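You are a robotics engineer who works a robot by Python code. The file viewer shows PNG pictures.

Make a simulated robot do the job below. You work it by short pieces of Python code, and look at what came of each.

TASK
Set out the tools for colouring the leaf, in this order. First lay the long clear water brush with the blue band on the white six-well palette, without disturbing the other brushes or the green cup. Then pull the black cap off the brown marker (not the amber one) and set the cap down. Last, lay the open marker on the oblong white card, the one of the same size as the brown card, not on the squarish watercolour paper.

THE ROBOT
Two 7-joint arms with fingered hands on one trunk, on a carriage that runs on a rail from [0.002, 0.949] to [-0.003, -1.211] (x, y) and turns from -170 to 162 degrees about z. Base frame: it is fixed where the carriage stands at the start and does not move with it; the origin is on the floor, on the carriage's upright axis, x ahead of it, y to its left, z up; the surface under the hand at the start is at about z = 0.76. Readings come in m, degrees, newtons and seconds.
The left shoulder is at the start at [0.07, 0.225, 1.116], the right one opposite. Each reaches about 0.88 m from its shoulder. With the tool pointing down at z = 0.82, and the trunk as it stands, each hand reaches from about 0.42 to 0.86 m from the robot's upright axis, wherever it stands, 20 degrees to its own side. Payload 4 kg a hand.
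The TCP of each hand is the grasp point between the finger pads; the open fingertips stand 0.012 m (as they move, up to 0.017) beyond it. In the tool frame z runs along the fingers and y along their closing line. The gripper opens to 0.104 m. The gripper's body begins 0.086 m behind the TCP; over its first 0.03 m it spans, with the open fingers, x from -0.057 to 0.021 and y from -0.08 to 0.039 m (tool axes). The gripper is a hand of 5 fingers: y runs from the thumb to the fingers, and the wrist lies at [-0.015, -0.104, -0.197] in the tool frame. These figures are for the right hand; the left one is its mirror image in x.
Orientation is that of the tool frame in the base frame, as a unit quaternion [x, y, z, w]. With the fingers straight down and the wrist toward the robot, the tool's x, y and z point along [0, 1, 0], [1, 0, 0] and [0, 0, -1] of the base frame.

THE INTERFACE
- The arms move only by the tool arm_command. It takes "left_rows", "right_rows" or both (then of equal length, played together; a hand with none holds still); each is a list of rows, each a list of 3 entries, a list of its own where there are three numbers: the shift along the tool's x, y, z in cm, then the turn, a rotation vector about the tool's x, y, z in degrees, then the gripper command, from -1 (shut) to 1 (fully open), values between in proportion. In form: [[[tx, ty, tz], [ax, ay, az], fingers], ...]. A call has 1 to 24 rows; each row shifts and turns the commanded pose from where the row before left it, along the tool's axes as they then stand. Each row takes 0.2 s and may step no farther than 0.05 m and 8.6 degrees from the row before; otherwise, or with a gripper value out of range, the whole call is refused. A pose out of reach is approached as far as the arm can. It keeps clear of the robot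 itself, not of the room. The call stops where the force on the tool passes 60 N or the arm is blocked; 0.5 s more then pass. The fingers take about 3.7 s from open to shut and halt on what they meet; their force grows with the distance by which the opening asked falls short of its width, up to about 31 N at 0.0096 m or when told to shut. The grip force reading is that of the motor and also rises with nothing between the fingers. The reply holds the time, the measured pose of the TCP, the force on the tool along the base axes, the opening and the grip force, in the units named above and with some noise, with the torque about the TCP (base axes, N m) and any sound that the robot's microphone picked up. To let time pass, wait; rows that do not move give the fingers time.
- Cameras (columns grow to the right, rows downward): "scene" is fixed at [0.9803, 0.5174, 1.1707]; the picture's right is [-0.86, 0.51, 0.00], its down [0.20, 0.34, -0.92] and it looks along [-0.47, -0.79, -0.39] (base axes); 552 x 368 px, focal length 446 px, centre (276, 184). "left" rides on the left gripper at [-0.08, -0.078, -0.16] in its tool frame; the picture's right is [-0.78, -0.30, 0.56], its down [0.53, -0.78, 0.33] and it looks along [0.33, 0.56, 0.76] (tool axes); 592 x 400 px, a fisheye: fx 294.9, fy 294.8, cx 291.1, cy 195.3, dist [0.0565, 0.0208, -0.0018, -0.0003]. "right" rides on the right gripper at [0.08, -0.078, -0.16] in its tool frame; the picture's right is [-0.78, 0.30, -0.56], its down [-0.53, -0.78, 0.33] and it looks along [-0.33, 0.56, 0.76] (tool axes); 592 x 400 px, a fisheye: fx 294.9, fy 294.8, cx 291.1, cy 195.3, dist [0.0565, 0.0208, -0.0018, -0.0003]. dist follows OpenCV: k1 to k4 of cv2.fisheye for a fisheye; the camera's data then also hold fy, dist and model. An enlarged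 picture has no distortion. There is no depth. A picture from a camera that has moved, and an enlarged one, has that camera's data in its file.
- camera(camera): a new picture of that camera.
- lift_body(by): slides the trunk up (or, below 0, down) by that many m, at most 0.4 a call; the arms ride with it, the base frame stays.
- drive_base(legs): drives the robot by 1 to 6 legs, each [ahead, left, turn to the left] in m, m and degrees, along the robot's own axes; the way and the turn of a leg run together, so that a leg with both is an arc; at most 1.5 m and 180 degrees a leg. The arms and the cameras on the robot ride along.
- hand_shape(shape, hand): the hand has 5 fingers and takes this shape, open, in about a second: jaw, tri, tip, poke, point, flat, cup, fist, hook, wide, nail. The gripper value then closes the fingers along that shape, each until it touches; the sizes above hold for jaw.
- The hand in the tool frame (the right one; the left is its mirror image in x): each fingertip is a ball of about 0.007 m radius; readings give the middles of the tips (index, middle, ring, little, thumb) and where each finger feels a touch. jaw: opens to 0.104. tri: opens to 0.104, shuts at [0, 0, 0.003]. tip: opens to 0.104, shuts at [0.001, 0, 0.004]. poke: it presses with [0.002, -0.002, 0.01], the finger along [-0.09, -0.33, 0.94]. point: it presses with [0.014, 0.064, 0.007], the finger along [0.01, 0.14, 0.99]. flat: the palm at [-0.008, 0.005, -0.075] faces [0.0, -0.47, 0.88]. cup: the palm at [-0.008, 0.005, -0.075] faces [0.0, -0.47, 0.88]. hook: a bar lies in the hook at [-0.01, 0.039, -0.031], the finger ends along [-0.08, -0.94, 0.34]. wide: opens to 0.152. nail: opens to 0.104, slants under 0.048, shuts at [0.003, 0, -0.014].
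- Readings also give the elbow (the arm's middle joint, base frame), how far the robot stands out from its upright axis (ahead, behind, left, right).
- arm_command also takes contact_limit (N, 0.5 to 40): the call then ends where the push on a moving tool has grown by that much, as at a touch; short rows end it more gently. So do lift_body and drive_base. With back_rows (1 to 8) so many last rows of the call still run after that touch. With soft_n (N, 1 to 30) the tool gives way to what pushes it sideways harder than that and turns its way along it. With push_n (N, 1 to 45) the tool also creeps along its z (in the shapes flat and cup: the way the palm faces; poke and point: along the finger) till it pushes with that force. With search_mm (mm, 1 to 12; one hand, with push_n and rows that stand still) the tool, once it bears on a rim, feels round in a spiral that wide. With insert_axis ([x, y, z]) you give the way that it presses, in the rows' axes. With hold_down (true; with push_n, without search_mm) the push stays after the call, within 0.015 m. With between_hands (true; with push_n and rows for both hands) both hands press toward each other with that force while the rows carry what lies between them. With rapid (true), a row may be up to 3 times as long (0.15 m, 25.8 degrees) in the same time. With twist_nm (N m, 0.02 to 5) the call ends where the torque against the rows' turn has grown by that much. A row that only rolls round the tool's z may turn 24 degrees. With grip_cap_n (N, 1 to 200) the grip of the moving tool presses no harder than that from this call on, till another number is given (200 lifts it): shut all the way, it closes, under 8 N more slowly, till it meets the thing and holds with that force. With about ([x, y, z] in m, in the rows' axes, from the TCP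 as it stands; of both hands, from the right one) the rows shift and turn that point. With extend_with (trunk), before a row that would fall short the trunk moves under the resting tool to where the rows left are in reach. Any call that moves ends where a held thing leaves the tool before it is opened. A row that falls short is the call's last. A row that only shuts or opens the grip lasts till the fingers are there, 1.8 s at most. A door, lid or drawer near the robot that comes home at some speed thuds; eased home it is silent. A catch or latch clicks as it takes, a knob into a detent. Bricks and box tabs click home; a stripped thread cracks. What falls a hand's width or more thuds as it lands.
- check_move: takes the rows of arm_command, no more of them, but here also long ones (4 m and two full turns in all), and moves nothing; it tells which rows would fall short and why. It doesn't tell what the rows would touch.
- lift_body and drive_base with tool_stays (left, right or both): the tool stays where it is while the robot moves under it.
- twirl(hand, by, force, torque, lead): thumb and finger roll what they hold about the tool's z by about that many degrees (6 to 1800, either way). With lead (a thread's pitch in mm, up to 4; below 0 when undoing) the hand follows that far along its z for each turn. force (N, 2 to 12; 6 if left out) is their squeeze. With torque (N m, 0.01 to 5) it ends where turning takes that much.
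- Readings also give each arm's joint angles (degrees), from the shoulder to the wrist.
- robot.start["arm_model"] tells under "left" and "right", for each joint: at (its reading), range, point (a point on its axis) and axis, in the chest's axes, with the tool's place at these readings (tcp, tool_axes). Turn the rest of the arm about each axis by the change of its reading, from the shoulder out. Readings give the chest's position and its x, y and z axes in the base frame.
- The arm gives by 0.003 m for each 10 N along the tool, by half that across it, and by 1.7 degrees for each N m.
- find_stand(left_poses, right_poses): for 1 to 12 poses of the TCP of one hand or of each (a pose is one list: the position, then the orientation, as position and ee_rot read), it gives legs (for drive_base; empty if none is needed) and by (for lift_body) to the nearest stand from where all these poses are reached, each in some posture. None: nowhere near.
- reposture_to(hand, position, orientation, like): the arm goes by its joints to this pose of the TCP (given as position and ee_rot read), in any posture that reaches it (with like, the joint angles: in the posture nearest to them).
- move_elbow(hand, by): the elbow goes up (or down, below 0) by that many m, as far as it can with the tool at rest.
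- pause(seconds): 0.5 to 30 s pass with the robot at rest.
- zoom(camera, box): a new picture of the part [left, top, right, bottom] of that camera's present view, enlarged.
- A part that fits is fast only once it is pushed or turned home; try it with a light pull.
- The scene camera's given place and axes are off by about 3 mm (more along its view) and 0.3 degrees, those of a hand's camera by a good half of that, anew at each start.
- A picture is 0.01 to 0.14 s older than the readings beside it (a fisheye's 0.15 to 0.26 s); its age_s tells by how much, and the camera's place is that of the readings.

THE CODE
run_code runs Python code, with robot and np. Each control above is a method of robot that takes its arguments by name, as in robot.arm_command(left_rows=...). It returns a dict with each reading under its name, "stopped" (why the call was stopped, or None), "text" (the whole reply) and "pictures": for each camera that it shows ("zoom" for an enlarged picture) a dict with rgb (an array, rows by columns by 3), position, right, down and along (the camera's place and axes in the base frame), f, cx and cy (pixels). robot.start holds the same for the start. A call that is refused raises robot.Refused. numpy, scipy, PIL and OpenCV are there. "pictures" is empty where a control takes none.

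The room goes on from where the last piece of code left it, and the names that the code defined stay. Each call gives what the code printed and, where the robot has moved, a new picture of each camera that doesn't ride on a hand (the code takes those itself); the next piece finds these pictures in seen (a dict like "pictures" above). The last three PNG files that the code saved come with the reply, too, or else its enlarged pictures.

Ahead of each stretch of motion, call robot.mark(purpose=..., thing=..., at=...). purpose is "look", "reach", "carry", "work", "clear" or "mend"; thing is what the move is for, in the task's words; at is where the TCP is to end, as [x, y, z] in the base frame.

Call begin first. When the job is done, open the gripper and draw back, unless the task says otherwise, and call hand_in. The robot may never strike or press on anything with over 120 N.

Request:
begin()

```text
The code runs in /workdir/runs/start0.
time: 0.0
left_position: [0.609, 0.1385, 1.0241]
left_ee_rot: [0.707, 0.707, 0.0, -0.001]
left_contact_force: [0.2, 0.2, -0.4]
left_moment: [-0.01, 0.02, 0.0]
left_gripper_width: 0.1037
left_gripper_force: 0.1
left_shape: jaw
left_fingertips: [[-0.0057, 0.058, 0.0031], [0.0108, 0.0586, 0.004], [0.0279, 0.0597, 0.0], [0.0426, 0.0569, -0.0187], [0.0, -0.0587, 0.0019]]
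left_joint angles: [74.3, 30.1, -49.5, 100.4, 47.4, -102.4, 49.0]
left_elbow: [0.363, 0.3806, 1.0468]
right_position: [0.4643, -0.4123, 1.0651]
right_ee_rot: [0.707, 0.707, 0.0, 0.0]
right_contact_force: [-0.2, 1.0, 0.2]
right_moment: [0.0, -0.03, 0.0]
right_gripper_width: 0.1037
right_gripper_force: 0.0
right_shape: jaw
right_fingertips: [[0.0057, 0.0586, 0.0028], [-0.0113, 0.0597, 0.0042], [-0.0289, 0.0586, -0.0006], [-0.0426, 0.0572, -0.0186], [-0.0005, -0.059, 0.0019]]
right_joint angles: [9.1, 100.2, 11.2, 116.1, 90.8, -70.7, 29.4]
right_elbow: [0.0795, -0.5603, 1.1824]
trunk travel left (down, up): [-0.611, 0.329]
robot x, y, heading: [-0.0002, 0.001, 0.0]
stands out: [0.685, 0.228, 1.169, 1.431]
chest position: [-0.0008, -0.0003, 1.1165]
chest axes: [[1.0, 0.0, 0.0], [0.0, 1.0, 0.0], [0.0, 0.0, 1.0]]
at 0 s; pictures: scene
```

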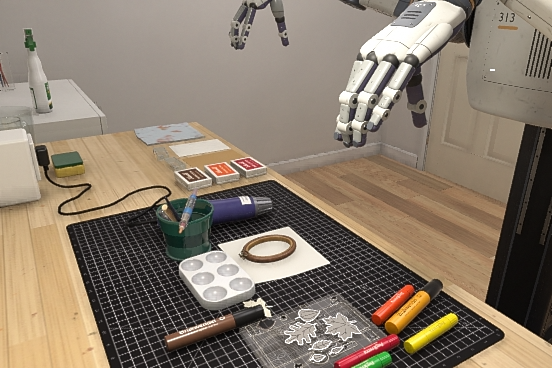

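```python
from PIL import Image
def save(p,name,scale=1):
    im=Image.fromarray(p['rgb'].astype('uint8'))
    if scale!=1: im=im.resize((int(im.width*scale),int(im.height*scale)),Image.LANCZOS)
    im.save(name)
print(robot.start.keys())
print(robot.start['arm_model'])
S=robot.camera(camera='scene')['pictures']['scene']
L0=robot.camera(camera='left')['pictures']['left']
R0=robot.camera(camera='right')['pictures']['right']
for p in (S,L0,R0): print({k:v for k,v in p.items() if k!='rgb'})
save(S,'s.png',2.5);save(L0,'l.png',2);save(R0,'r.png',2)
```

```text
dict_keys(['stopped', 'text', 'time', 'left_position', 'left_ee_rot', 'left_contact_force', 'left_moment', 'left_gripper_width', 'left_gripper_force', 'left_shape', 'left_fingertips', 'left_joint angles', 'left_elbow', 'right_position', 'right_ee_rot', 'right_contact_force', 'right_moment', 'right_gripper_width', 'right_gripper_force', 'right_shape', 'right_fingertips', 'right_joint angles', 'right_elbow', 'trunk travel left (down, up)', 'robot x, y, heading', 'stands out', 'chest position', 'chest axes', 'pictures', 'arm_model'])
{'left': {'at': [74.27, 30.08, -49.45, 100.45, 47.44, -102.35, 49.03], 'range': [[-66.0, 170.0], [-23.0, 147.0], [-147.0, 147.0], [2.0, 144.0], [-164.0, 164.0], [-115.0, 115.0], [-172.0, 172.0]], 'point': [[0.07, 0.155, 0.0], [0.07, 0.225, 0.0], [0.1549, 0.2761, -0.0239], [0.364, 0.3823, -0.0693], [0.4216, 0.3142, -0.015], [0.5049, 0.1537, 0.106], [0.538, 0.1537, 0.0621]], 'axis': [[0.0, -1.0, 0.0], [0.271, 0.0, 0.9626], [-0.8329, -0.5013, 0.2345], [0.1077, -0.5625, -0.8198], [-0.3828, 0.7375, -0.5563], [-0.603, -0.6557, -0.4544], [-0.6019, 0.0, 0.7986]], 'slides': [False, False, False, False, False, False, False], 'tcp': [0.6093, 0.1387, -0.0912], 'tool_axes': [[0.0, 1.0, 0.0], [1.0, 0.0, 0.0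], [0.0, 0.0, -1.0]]}, 'right': {'at': [9.08, 100.19, 11.17, 116.12, 90.75, -70.73, 29.44], 'range': [[-66.0, 170.0], [-23.0, 147.0], [-147.0, 147.0], [2.0, 144.0], [-164.0, 164.0], [-115.0, 115.0], [-172.0, 172.0]], 'point': [[0.07, -0.155, 0.0], [0.07, -0.225, 0.0], [0.0671, -0.3254, 0.0178], [0.0793, -0.559, 0.0662], [0.1746, -0.5288, 0.0961], [0.3607, -0.4279, 0.1464], [0.3938, -0.4279, 0.1025]], 'axis': [[0.0, -1.0, 0.0], [-0.9875, 0.0, -0.1578], [-0.0279, -0.9842, 0.1746], [-0.3437, 0.1735, 0.9229], [0.8551, 0.464, 0.2313], [0.3926, -0.8709, 0.2957], [0.6018, 0.0001, -0.7986]], 'slides': [False, False, False, False, False, False, False], 'tcp': [0.4651, -0.4128, -0.0509], 'tool_axes': [[-0.0001, 1.0, 0.0001], [1.0, 0.0001, 0.0], [0.0, 0.0001, -1.0]]}}
{'position': array([0.9803, 0.5174, 1.1707]), 'right': array([-0.8608,  0.5089,  0.    ]), 'down': array([ 0.1983,  0.3354, -0.921 ]), 'along': array([-0.4687, -0.7928, -0.3896]), 'f': 445.8, 'cx': 276.0, 'cy': 184.0, 'age_s': 0.065}
{'position': array([0.5312, 0.0588, 1.1856]), 'right': array([-0.2961, -0.7767, -0.556 ]), 'down': array([-0.7774,  0.5341, -0.3323]), 'along': array([ 0.555 ,  0.3338, -0.7619]), 'f': 294.9, 'cx': 291.1, 'cy': 195.3, 'fy': 294.8, 'dist': array([ 0.0565,  0.0208, -0.0018, -0.0003]), 'model': 'fisheye', 'age_s': 0.218}
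{'position': array([ 0.3879, -0.3329,  1.2268]), 'right': array([ 0.2976, -0.7761,  0.5559]), 'down': array([-0.7768, -0.5354, -0.3315]), 'along': array([ 0.555 , -0.3332, -0.7623]), 'f': 294.9, 'cx': 291.1, 'cy': 195.3, 'fy': 294.8, 'dist': array([ 0.0565,  0.0208, -0.0018, -0.0003]), 'model': 'fisheye', 'age_s': 0.181}
at 0 s; pictures: s.png, l.png, r.png
```

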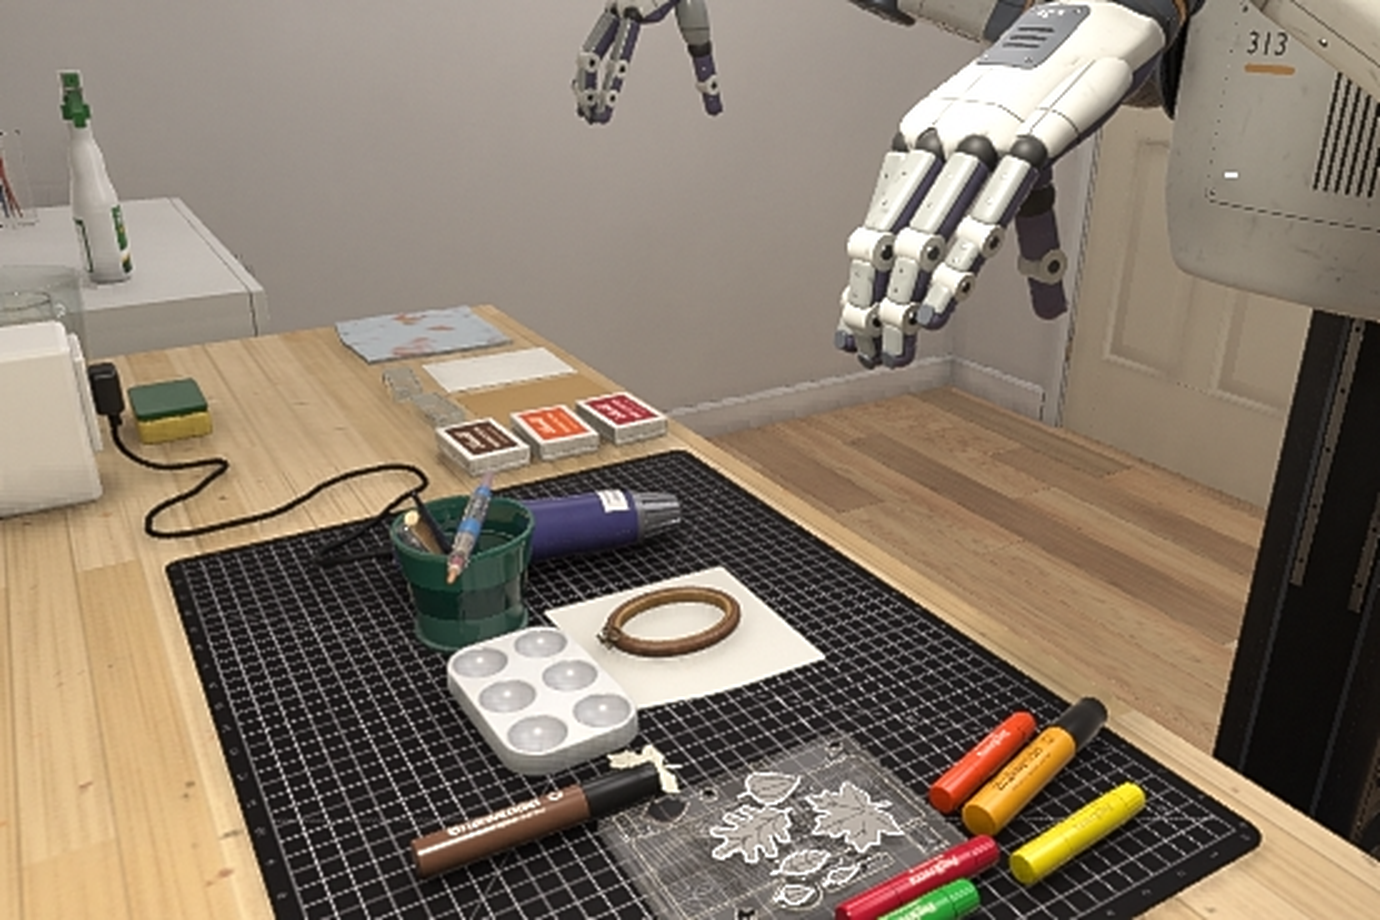

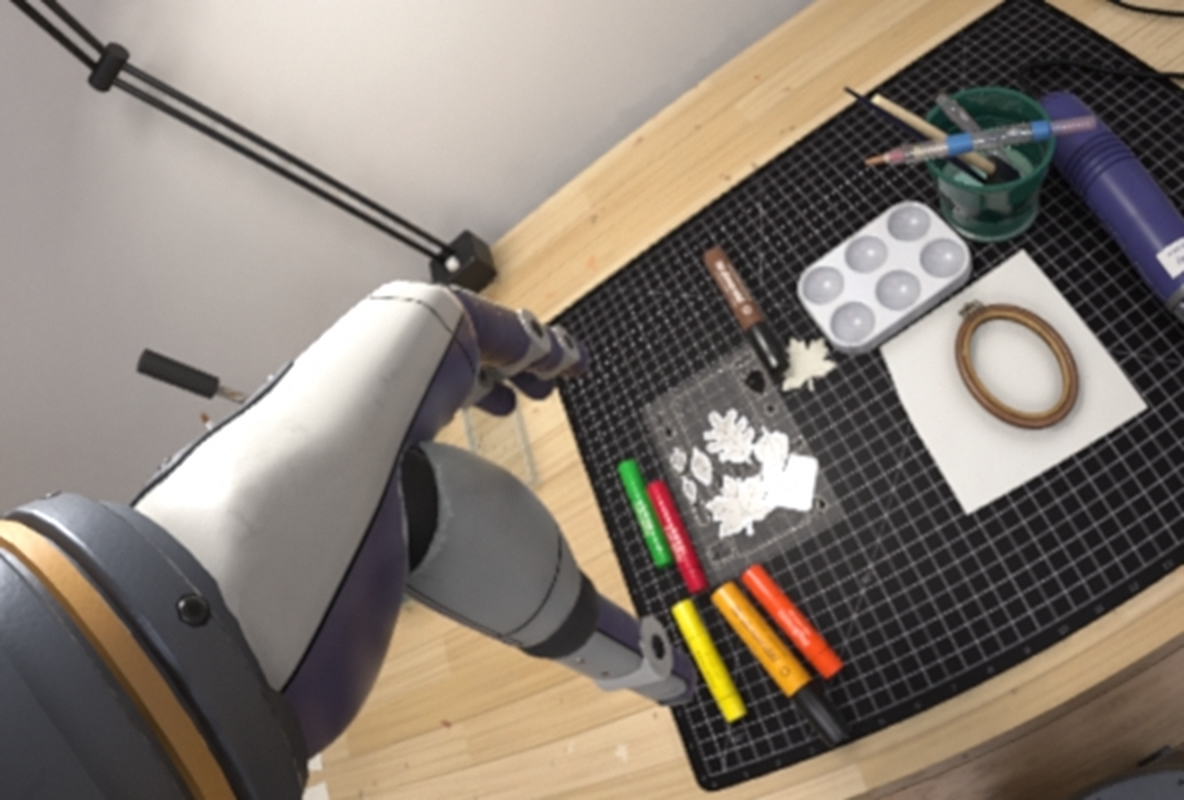

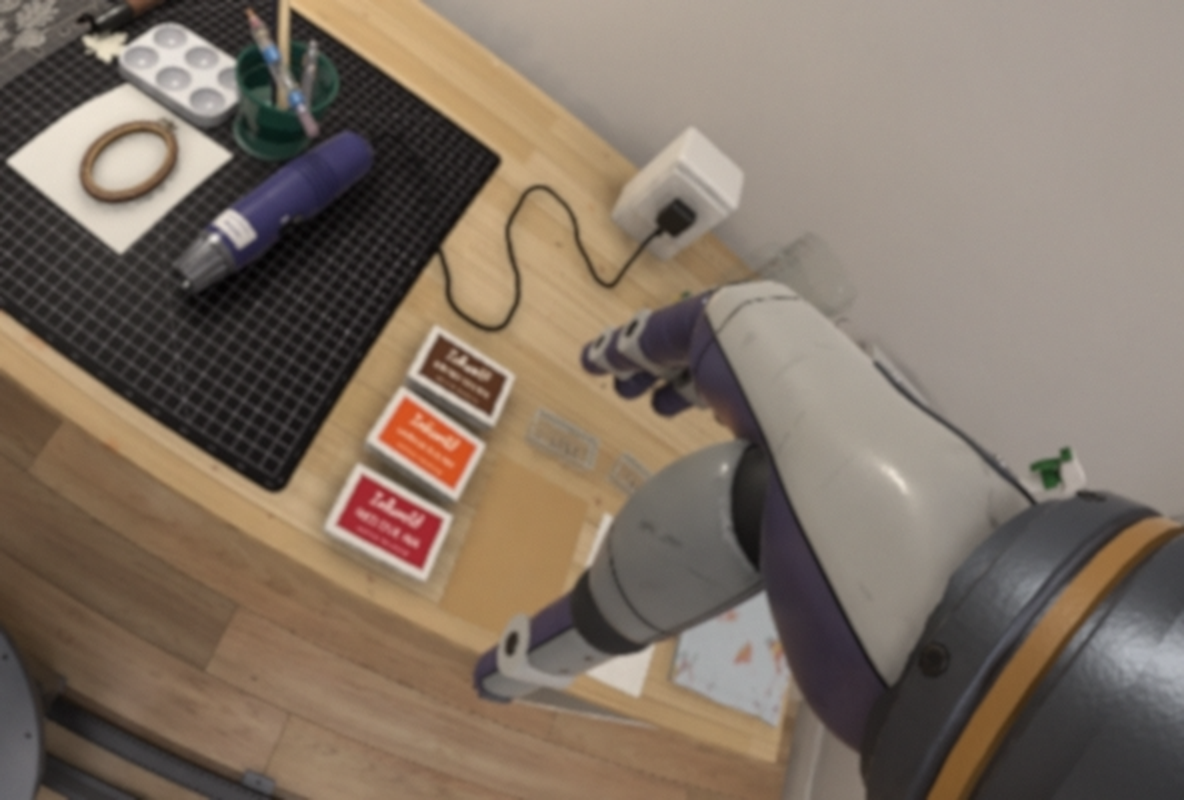

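```python
def Z(cam,box,name=None):
    r=robot.zoom(camera=cam,box=list(box)); p=r['pictures']['zoom']
    if name: save(p,name, 2 if p['rgb'].shape[1]<700 else 1)
    return p
zs=Z('scene',(135,170,255,270),'a.png')
zl=Z('left',(410,20,560,130),'b.png')
zr=Z('right',(90,0,210,90),'c.png')
for p in (zs,zl,zr): print(p['rgb'].shape,{k:v for k,v in p.items() if k!='rgb'})
```

```text
(368, 552, 3) {'position': array([0.9803, 0.5174, 1.1707]), 'right': array([-0.8608,  0.5089,  0.    ]), 'down': array([ 0.1983,  0.3354, -0.921 ]), 'along': array([-0.4687, -0.7928, -0.3896]), 'f': 1640.6, 'cx': 574.1, 'cy': 51.5, 'age_s': 0.065}
(592, 592, 3) {'position': array([0.5312, 0.0588, 1.1856]), 'right': array([-0.2961, -0.7767, -0.556 ]), 'down': array([-0.7774,  0.5341, -0.3323]), 'along': array([ 0.555 ,  0.3338, -0.7619]), 'f': 652.4, 'cx': -279.4, 'cy': 656.5, 'age_s': 0.218}
(592, 592, 3) {'position': array([ 0.3879, -0.3329,  1.2268]), 'right': array([ 0.2976, -0.7761,  0.5559]), 'down': array([-0.7768, -0.5354, -0.3315]), 'along': array([ 0.555 , -0.3332, -0.7623]), 'f': 970.8, 'cx': 874.6, 'cy': 904.3, 'age_s': 0.181}
at 0 s; pictures: a.png, b.png, c.png
```

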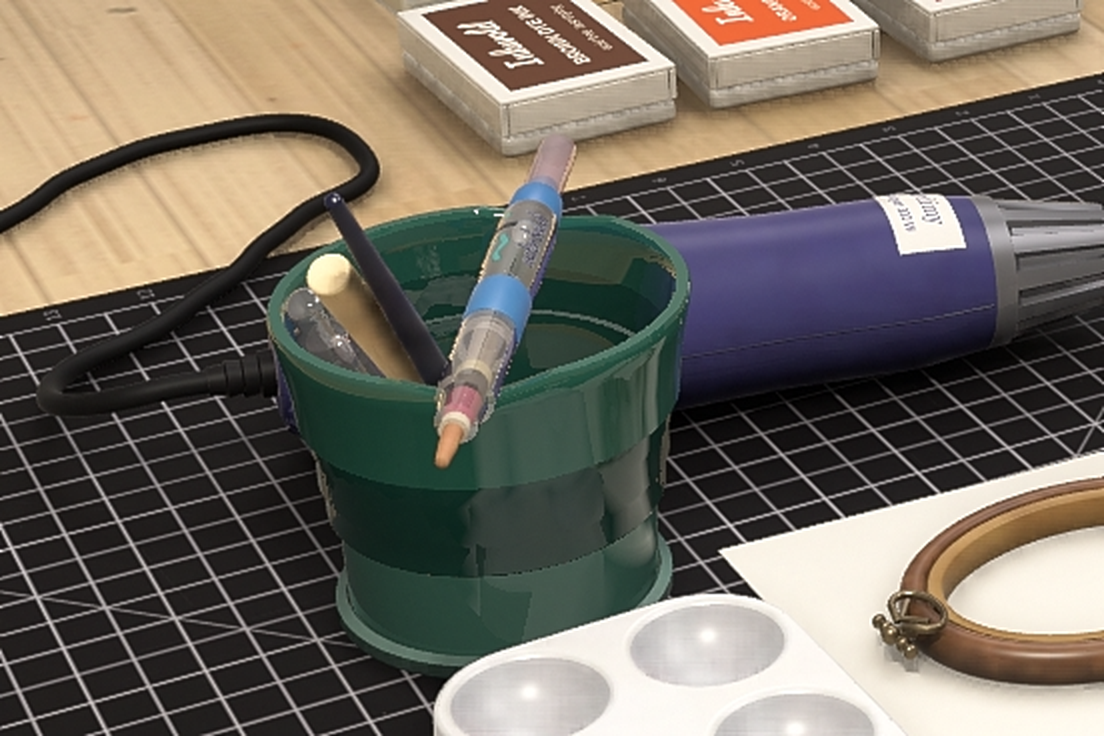

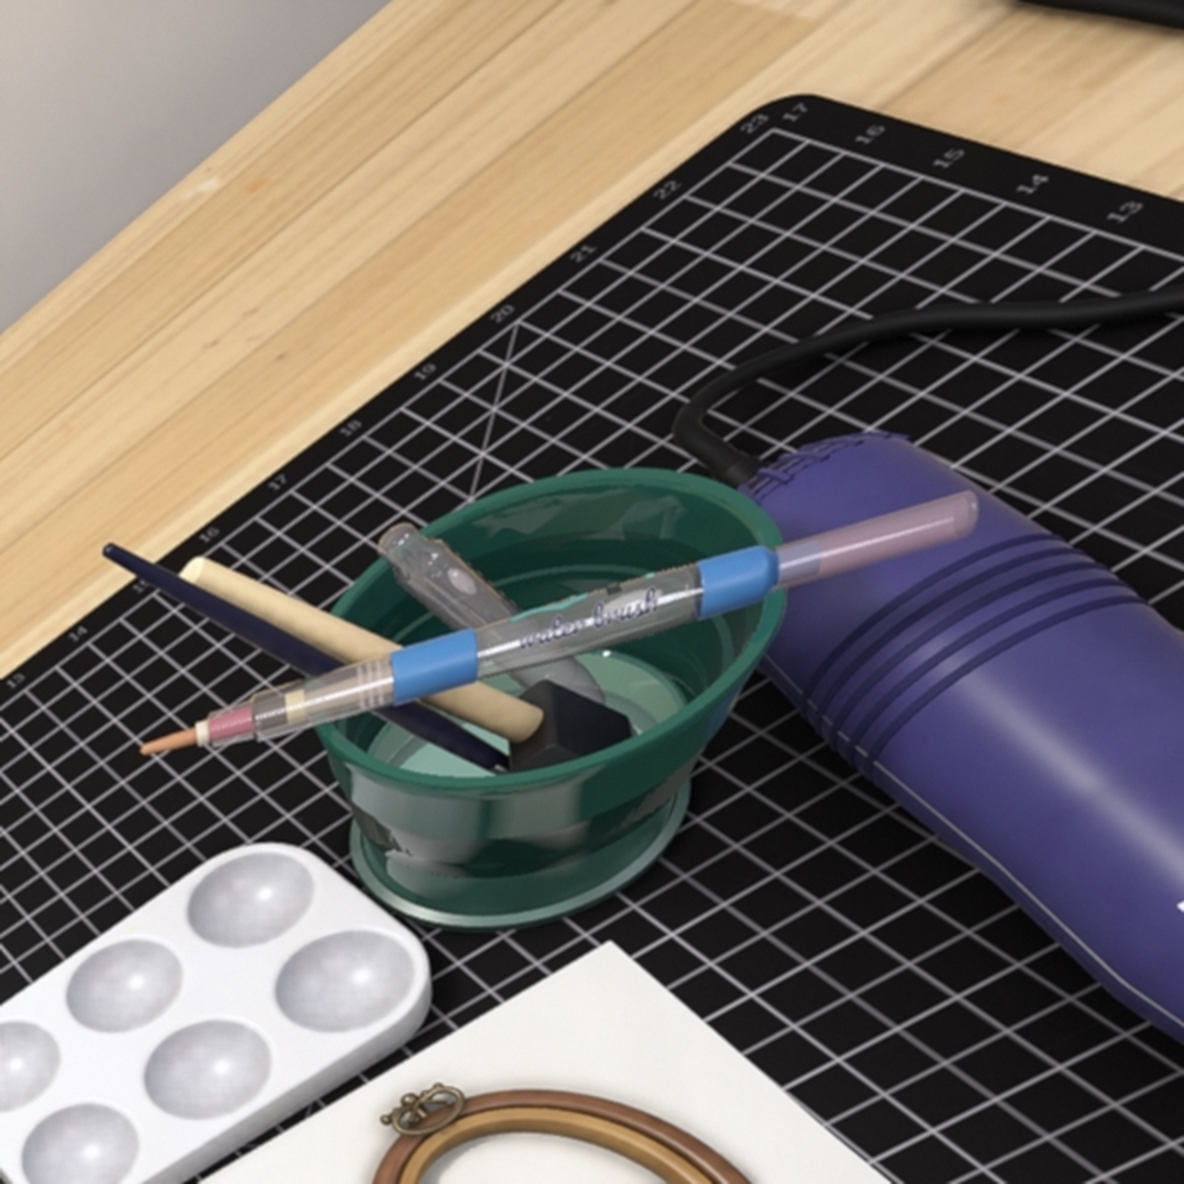

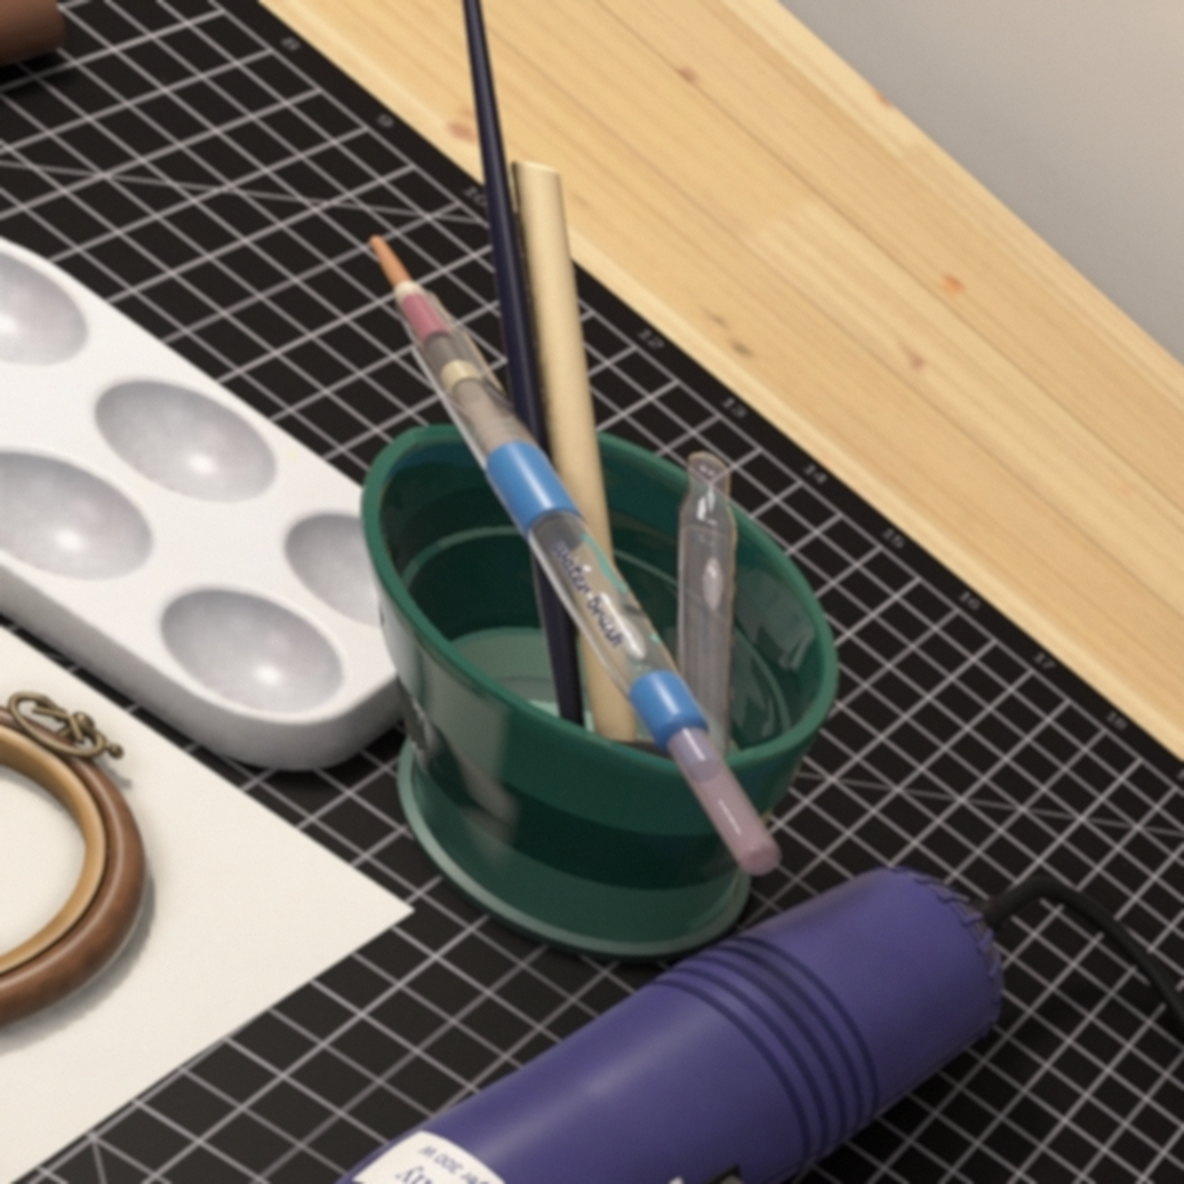

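```python
import cv2
np.set_printoptions(precision=4,suppress=True,linewidth=150)
def ray(p,u,v,s=2):
    u=(u+0.5)/s-0.5; v=(v+0.5)/s-0.5
    if p.get('model')=='fisheye':
        K=np.array([[p['f'],0,p['cx']],[0,p['fy'],p['cy']],[0,0,1]])
        x,y=cv2.fisheye.undistortPoints(np.array([[[u,v]]],float),K,np.array(p['dist']))[0,0]
    else: x=(u-p['cx'])/p['f']; y=(v-p['cy'])/p.get('fy',p['f'])
    d=np.array(p['along'])+x*np.array(p['right'])+y*np.array(p['down'])
    return np.array(p['position']),d/np.linalg.norm(d)
def tri(*obs):
    A=np.zeros((3,3));b=np.zeros(3);rs=[ray(*o) for o in obs]
    for o,d in rs:
        M=np.eye(3)-np.outer(d,d);A+=M;b+=M@o
    X=np.linalg.solve(A,b)
    return X,np.array([np.linalg.norm(np.cross(X-o,d)) for o,d in rs])*1000
def onz(p,u,v,z,s=2):
    o,d=ray(p,u,v,s);return o+d*(z-o[2])/d[2]
def proj(p,X,s=2):
    X=np.atleast_2d(X)-p['position'];c=np.stack([X@p['right'],X@p['down'],X@p['along']],1)
    if p.get('model')=='fisheye':
        K=np.array([[p['f'],0,p['cx']],[0,p['fy'],p['cy']],[0,0,1]])
        uv=cv2.fisheye.projectPoints(c[None].astype(float),np.zeros(3),np.zeros(3),K,np.array(p['dist']))[0][0]
    else: uv=c[:,:2]/c[:,2:]*p['f']+[p['cx'],p['cy']]
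    return (uv+0.5)*s-0.5
P={}
for n,a,b,c in [('tip',(441,465),(141,751),(374,238)),('end',(560,140),(975,508),(763,862)),
 ('band1',(498,305),(434,664),(530,485)),('band2',(536,200),(737,580),(668,707)),
 ('navy',(333,201),(108,549),None),('wood',(328,273),(190,570),(536,167)),('clear',(302,303),(396,538),(708,467)),
 ('papercorner',(720,549),(611,941),(413,911))]:
    obs=[(p,*q) for p,q in zip((zs,zl,zr),(a,b,c)) if q]
    P[n],e=tri(*obs);print(n,P[n],e)
zs2=Z('scene',(155,235,305,360),'a.png')
zl2=Z('left',(340,85,500,215),'b.png')
zr2=Z('right',(25,0,135,75),'c.png')
```

```text
tip [ 0.8051 -0.0562  0.8452] [2.0193 2.3042 2.1595]
end [ 0.7254 -0.1955  0.8464] [2.0709 1.636  1.5106]
band1 [ 0.7712 -0.1133  0.8481] [2.5083 2.6288 2.2707]
band2 [ 0.7436 -0.1621  0.8475] [2.737  2.7334 1.9989]
navy [ 0.8195 -0.0676  0.9014] [1.1357 1.1357]
wood [ 0.8167 -0.0825  0.8801] [1.9714 1.9921 2.138 ]
clear [ 0.8096 -0.1303  0.8508] [2.5462 2.4318 2.3158]
papercorner [ 0.7181 -0.1258  0.7644] [1.9704 2.3953 1.9868]
at 0 s; pictures: a.png, b.png, c.png
```

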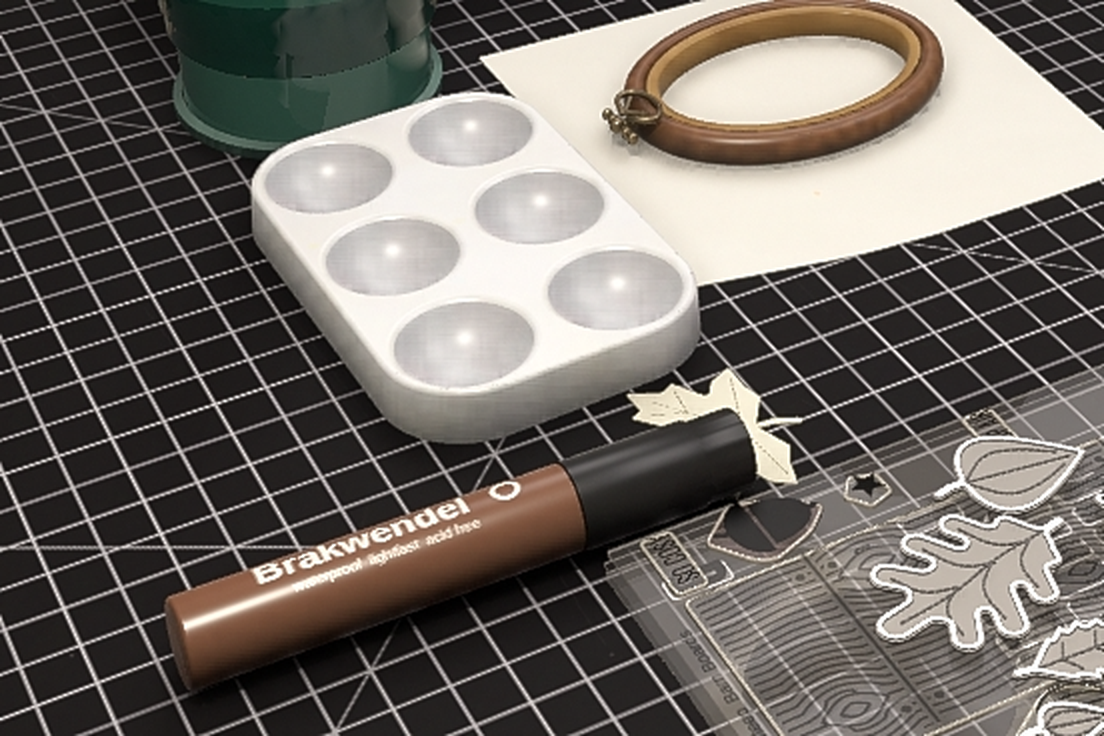

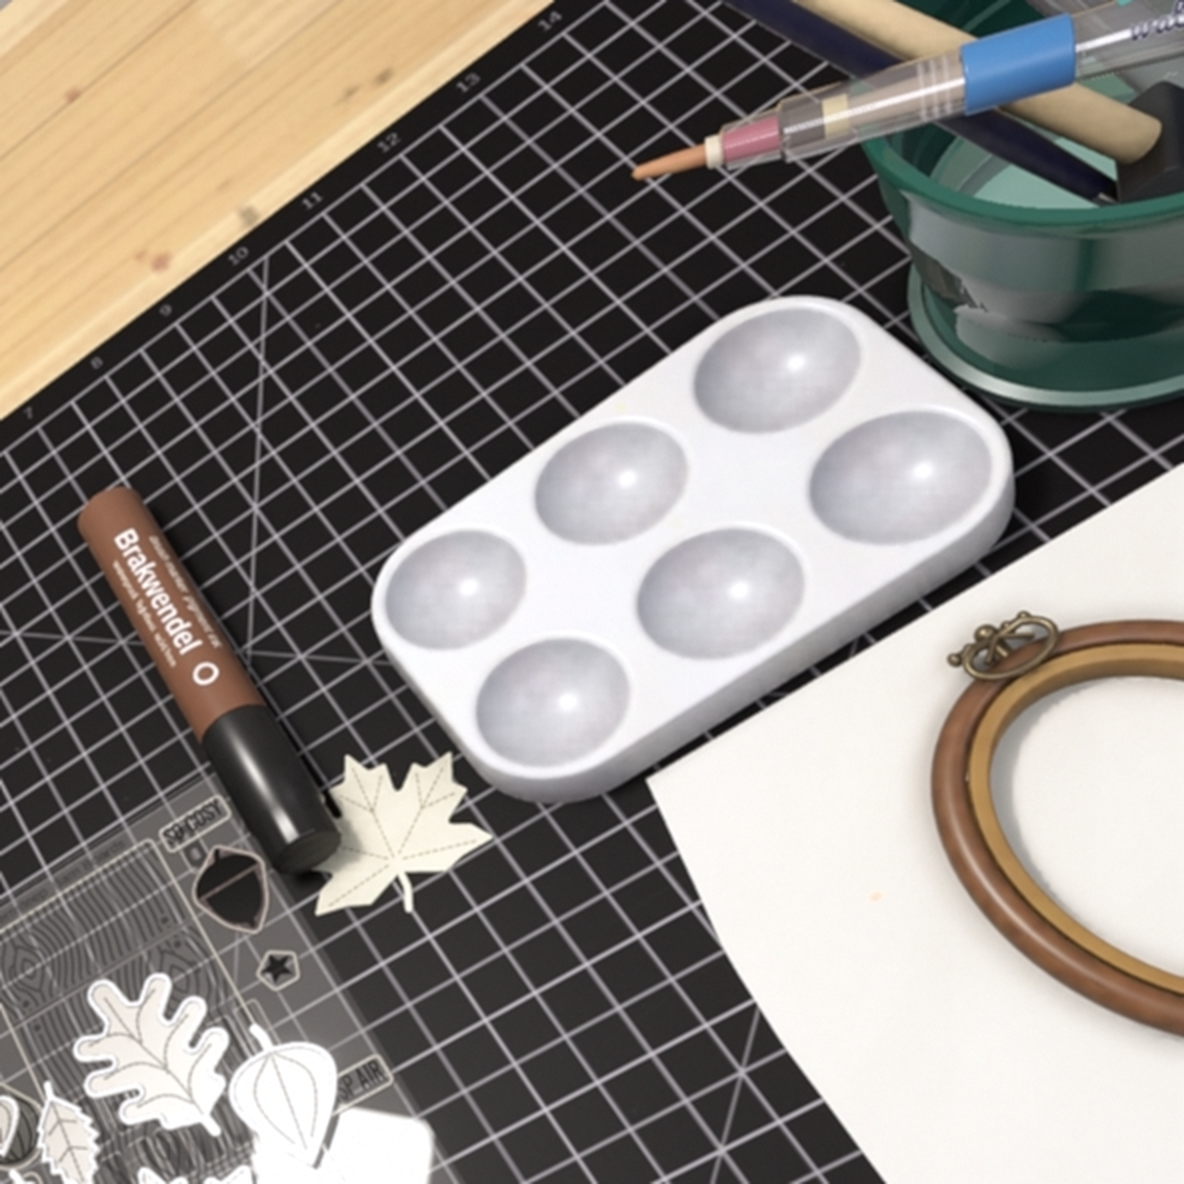

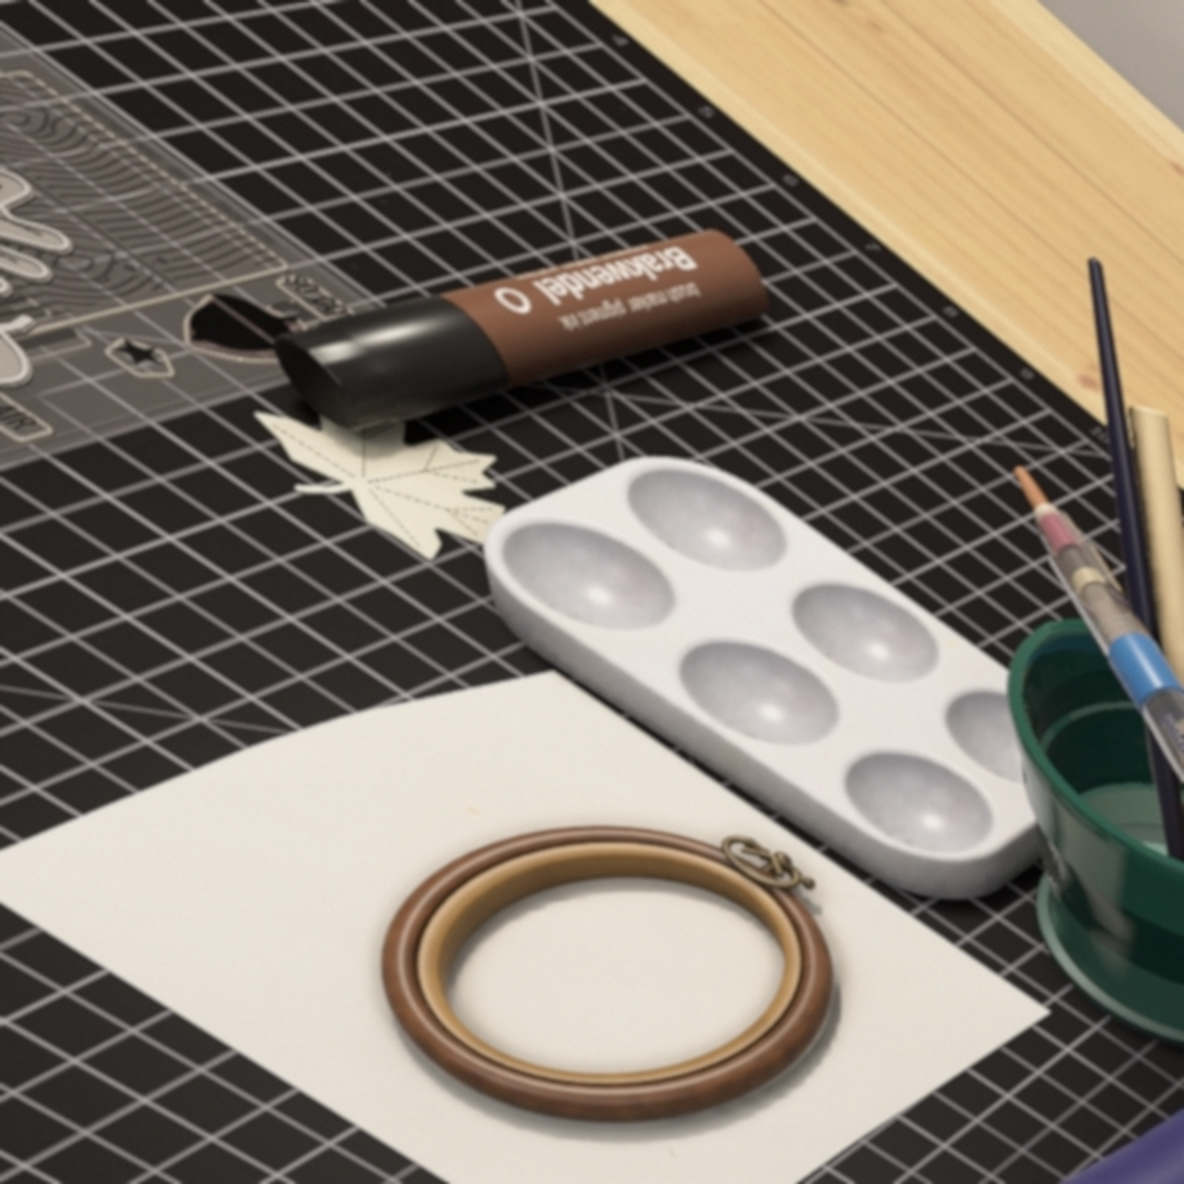

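```python
for n,a,b,c in [('wA',(328,178),(777,370),None),('wB',(470,132),(900,476),(918,802)),('wC',(393,256),(611,481),(865,632)),('wD',(540,205),(721,592),(759,692)),('wE',(464,344),(456,589),(707,519)),('wF',(616,289),(553,701),(589,575)),
 ('O',(504,490),(205,673),(513,300)),('mend',(178,644),(106,505),(740,270)),('mjoint',(571,505),(236,728),(478,338)),('mcap',(742,447),(305,850),(308,382)),('leaftip',(795,483),(316,914),(255,412)),('leaf2',(728,370),(492,836),(434,559)),('stem',(802,421),(409,911),(296,489)),('pc2',None,(647,778),(556,672)),('star',(868,486),(278,969),(138,355))]:
    obs=[(p,*q) for p,q in zip((zs2,zl2,zr2),(a,b,c)) if q]
    P[n],e=tri(*obs);print(n,P[n],e)
    if a and b and c: print('   LR',tri(*obs[1:])[0],'SL',tri(*obs[:2])[0])
zs3=Z('scene',(125,110,275,200),'a.png')
zr3=Z('right',(200,210,400,380),'b.png')
# top view composite
def topview(p,x0,x1,y0,y1,z,res=0.001):
    xs=np.arange(x1,x0,-res);ys=np.arange(y1,y0,-res)
    X,Y=np.meshgrid(xs,ys,indexing='ij');pts=np.stack([X.ravel(),Y.ravel(),np.full(X.size,z)],1)
    uv=proj(p,pts,1).reshape(*X.shape,2).astype('float32')
    im=cv2.remap(p['rgb'].astype('uint8'),uv[...,0],uv[...,1],cv2.INTER_CUBIC).copy()
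    for x in np.arange(np.ceil(x0*10)/10,x1,0.1):
        r=int((x1-x)/res);cv2.line(im,(0,r),(im.shape[1],r),(0,255,255),1);cv2.putText(im,'%.1f'%x,(2,r-2),0,0.5,(255,0,0),1)
    for y in np.arange(np.ceil(y0*10)/10,y1,0.1):
        c=int((y1-y)/res);cv2.line(im,(c,0),(c,im.shape[0]),(0,255,255),1);cv2.putText(im,'%.1f'%y,(c+2,12),0,0.5,(255,0,0),1)
    return im
Image.fromarray(topview(S,0.3,1.1,-0.9,0.4,0.762)).save('c.png')
```

```text
wA [ 0.787  -0.0727  0.7727] [0.8888 0.8888]
wB [ 0.7446 -0.0704  0.7767] [2.2023 2.5847 2.4177]
   LR [ 0.7405 -0.0707  0.7818] SL [ 0.7449 -0.0737  0.7734]
wC [ 0.7852 -0.0269  0.7761] [2.0553 2.6925 2.5887]
   LR [ 0.7803 -0.0278  0.7819] SL [ 0.7857 -0.0299  0.7729]
wD [ 0.7433 -0.0282  0.7767] [1.9522 2.5786 2.3979]
   LR [ 0.7392 -0.029   0.7821] SL [ 0.7434 -0.031   0.7735]
wE [0.7841 0.0155 0.7756] [1.934  2.8269 2.6719]
   LR [0.779  0.014  0.7817] SL [0.7844 0.0128 0.7722]
wF [0.7423 0.0143 0.776 ] [1.8141 2.726  2.5563]
   LR [0.7381 0.0127 0.782 ] SL [0.7423 0.0117 0.7726]
O [0.801  0.0771 0.7817] [1.5553 2.3653 2.2863]
   LR [0.7964 0.0751 0.787 ] SL [0.8012 0.0752 0.779 ]
mend [0.8764 0.0755 0.7722] [1.2528 2.4695 2.3183]
   LR [0.8707 0.0731 0.7781] SL [0.8769 0.0735 0.7695]
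mjoint [0.7872 0.0786 0.7733] [1.3148 3.0446 3.1229]
   LR [0.7832 0.0761 0.779 ] SL [0.7863 0.0769 0.77  ]
mcap [0.7435 0.081  0.7732] [1.3937 2.2356 2.2525]
   LR [0.7396 0.0786 0.779 ] SL [0.7436 0.0792 0.7706]
leaftip [0.7327 0.0875 0.7628] [1.5392 2.6055 2.4573]
   LR [0.7287 0.0851 0.7689] SL [0.7323 0.0856 0.7596]
leaf2 [0.7262 0.0423 0.763 ] [1.4254 2.5527 2.3301]
   LR [0.7228 0.0405 0.7686] SL [0.7257 0.0403 0.7599]
stem [0.72   0.0683 0.7627] [1.4411 2.4798 2.3274]
   LR [0.7165 0.0661 0.7686] SL [0.7197 0.0665 0.7596]
pc2 [0.7152 0.0057 0.7686] [0.9485 0.9485]
star [0.7222 0.1023 0.7682] [1.3656 2.5403 2.422 ]
   LR [0.7186 0.0995 0.7743] SL [0.7217 0.1006 0.7651]
at 0 s; pictures: a.png, b.png, c.png
```

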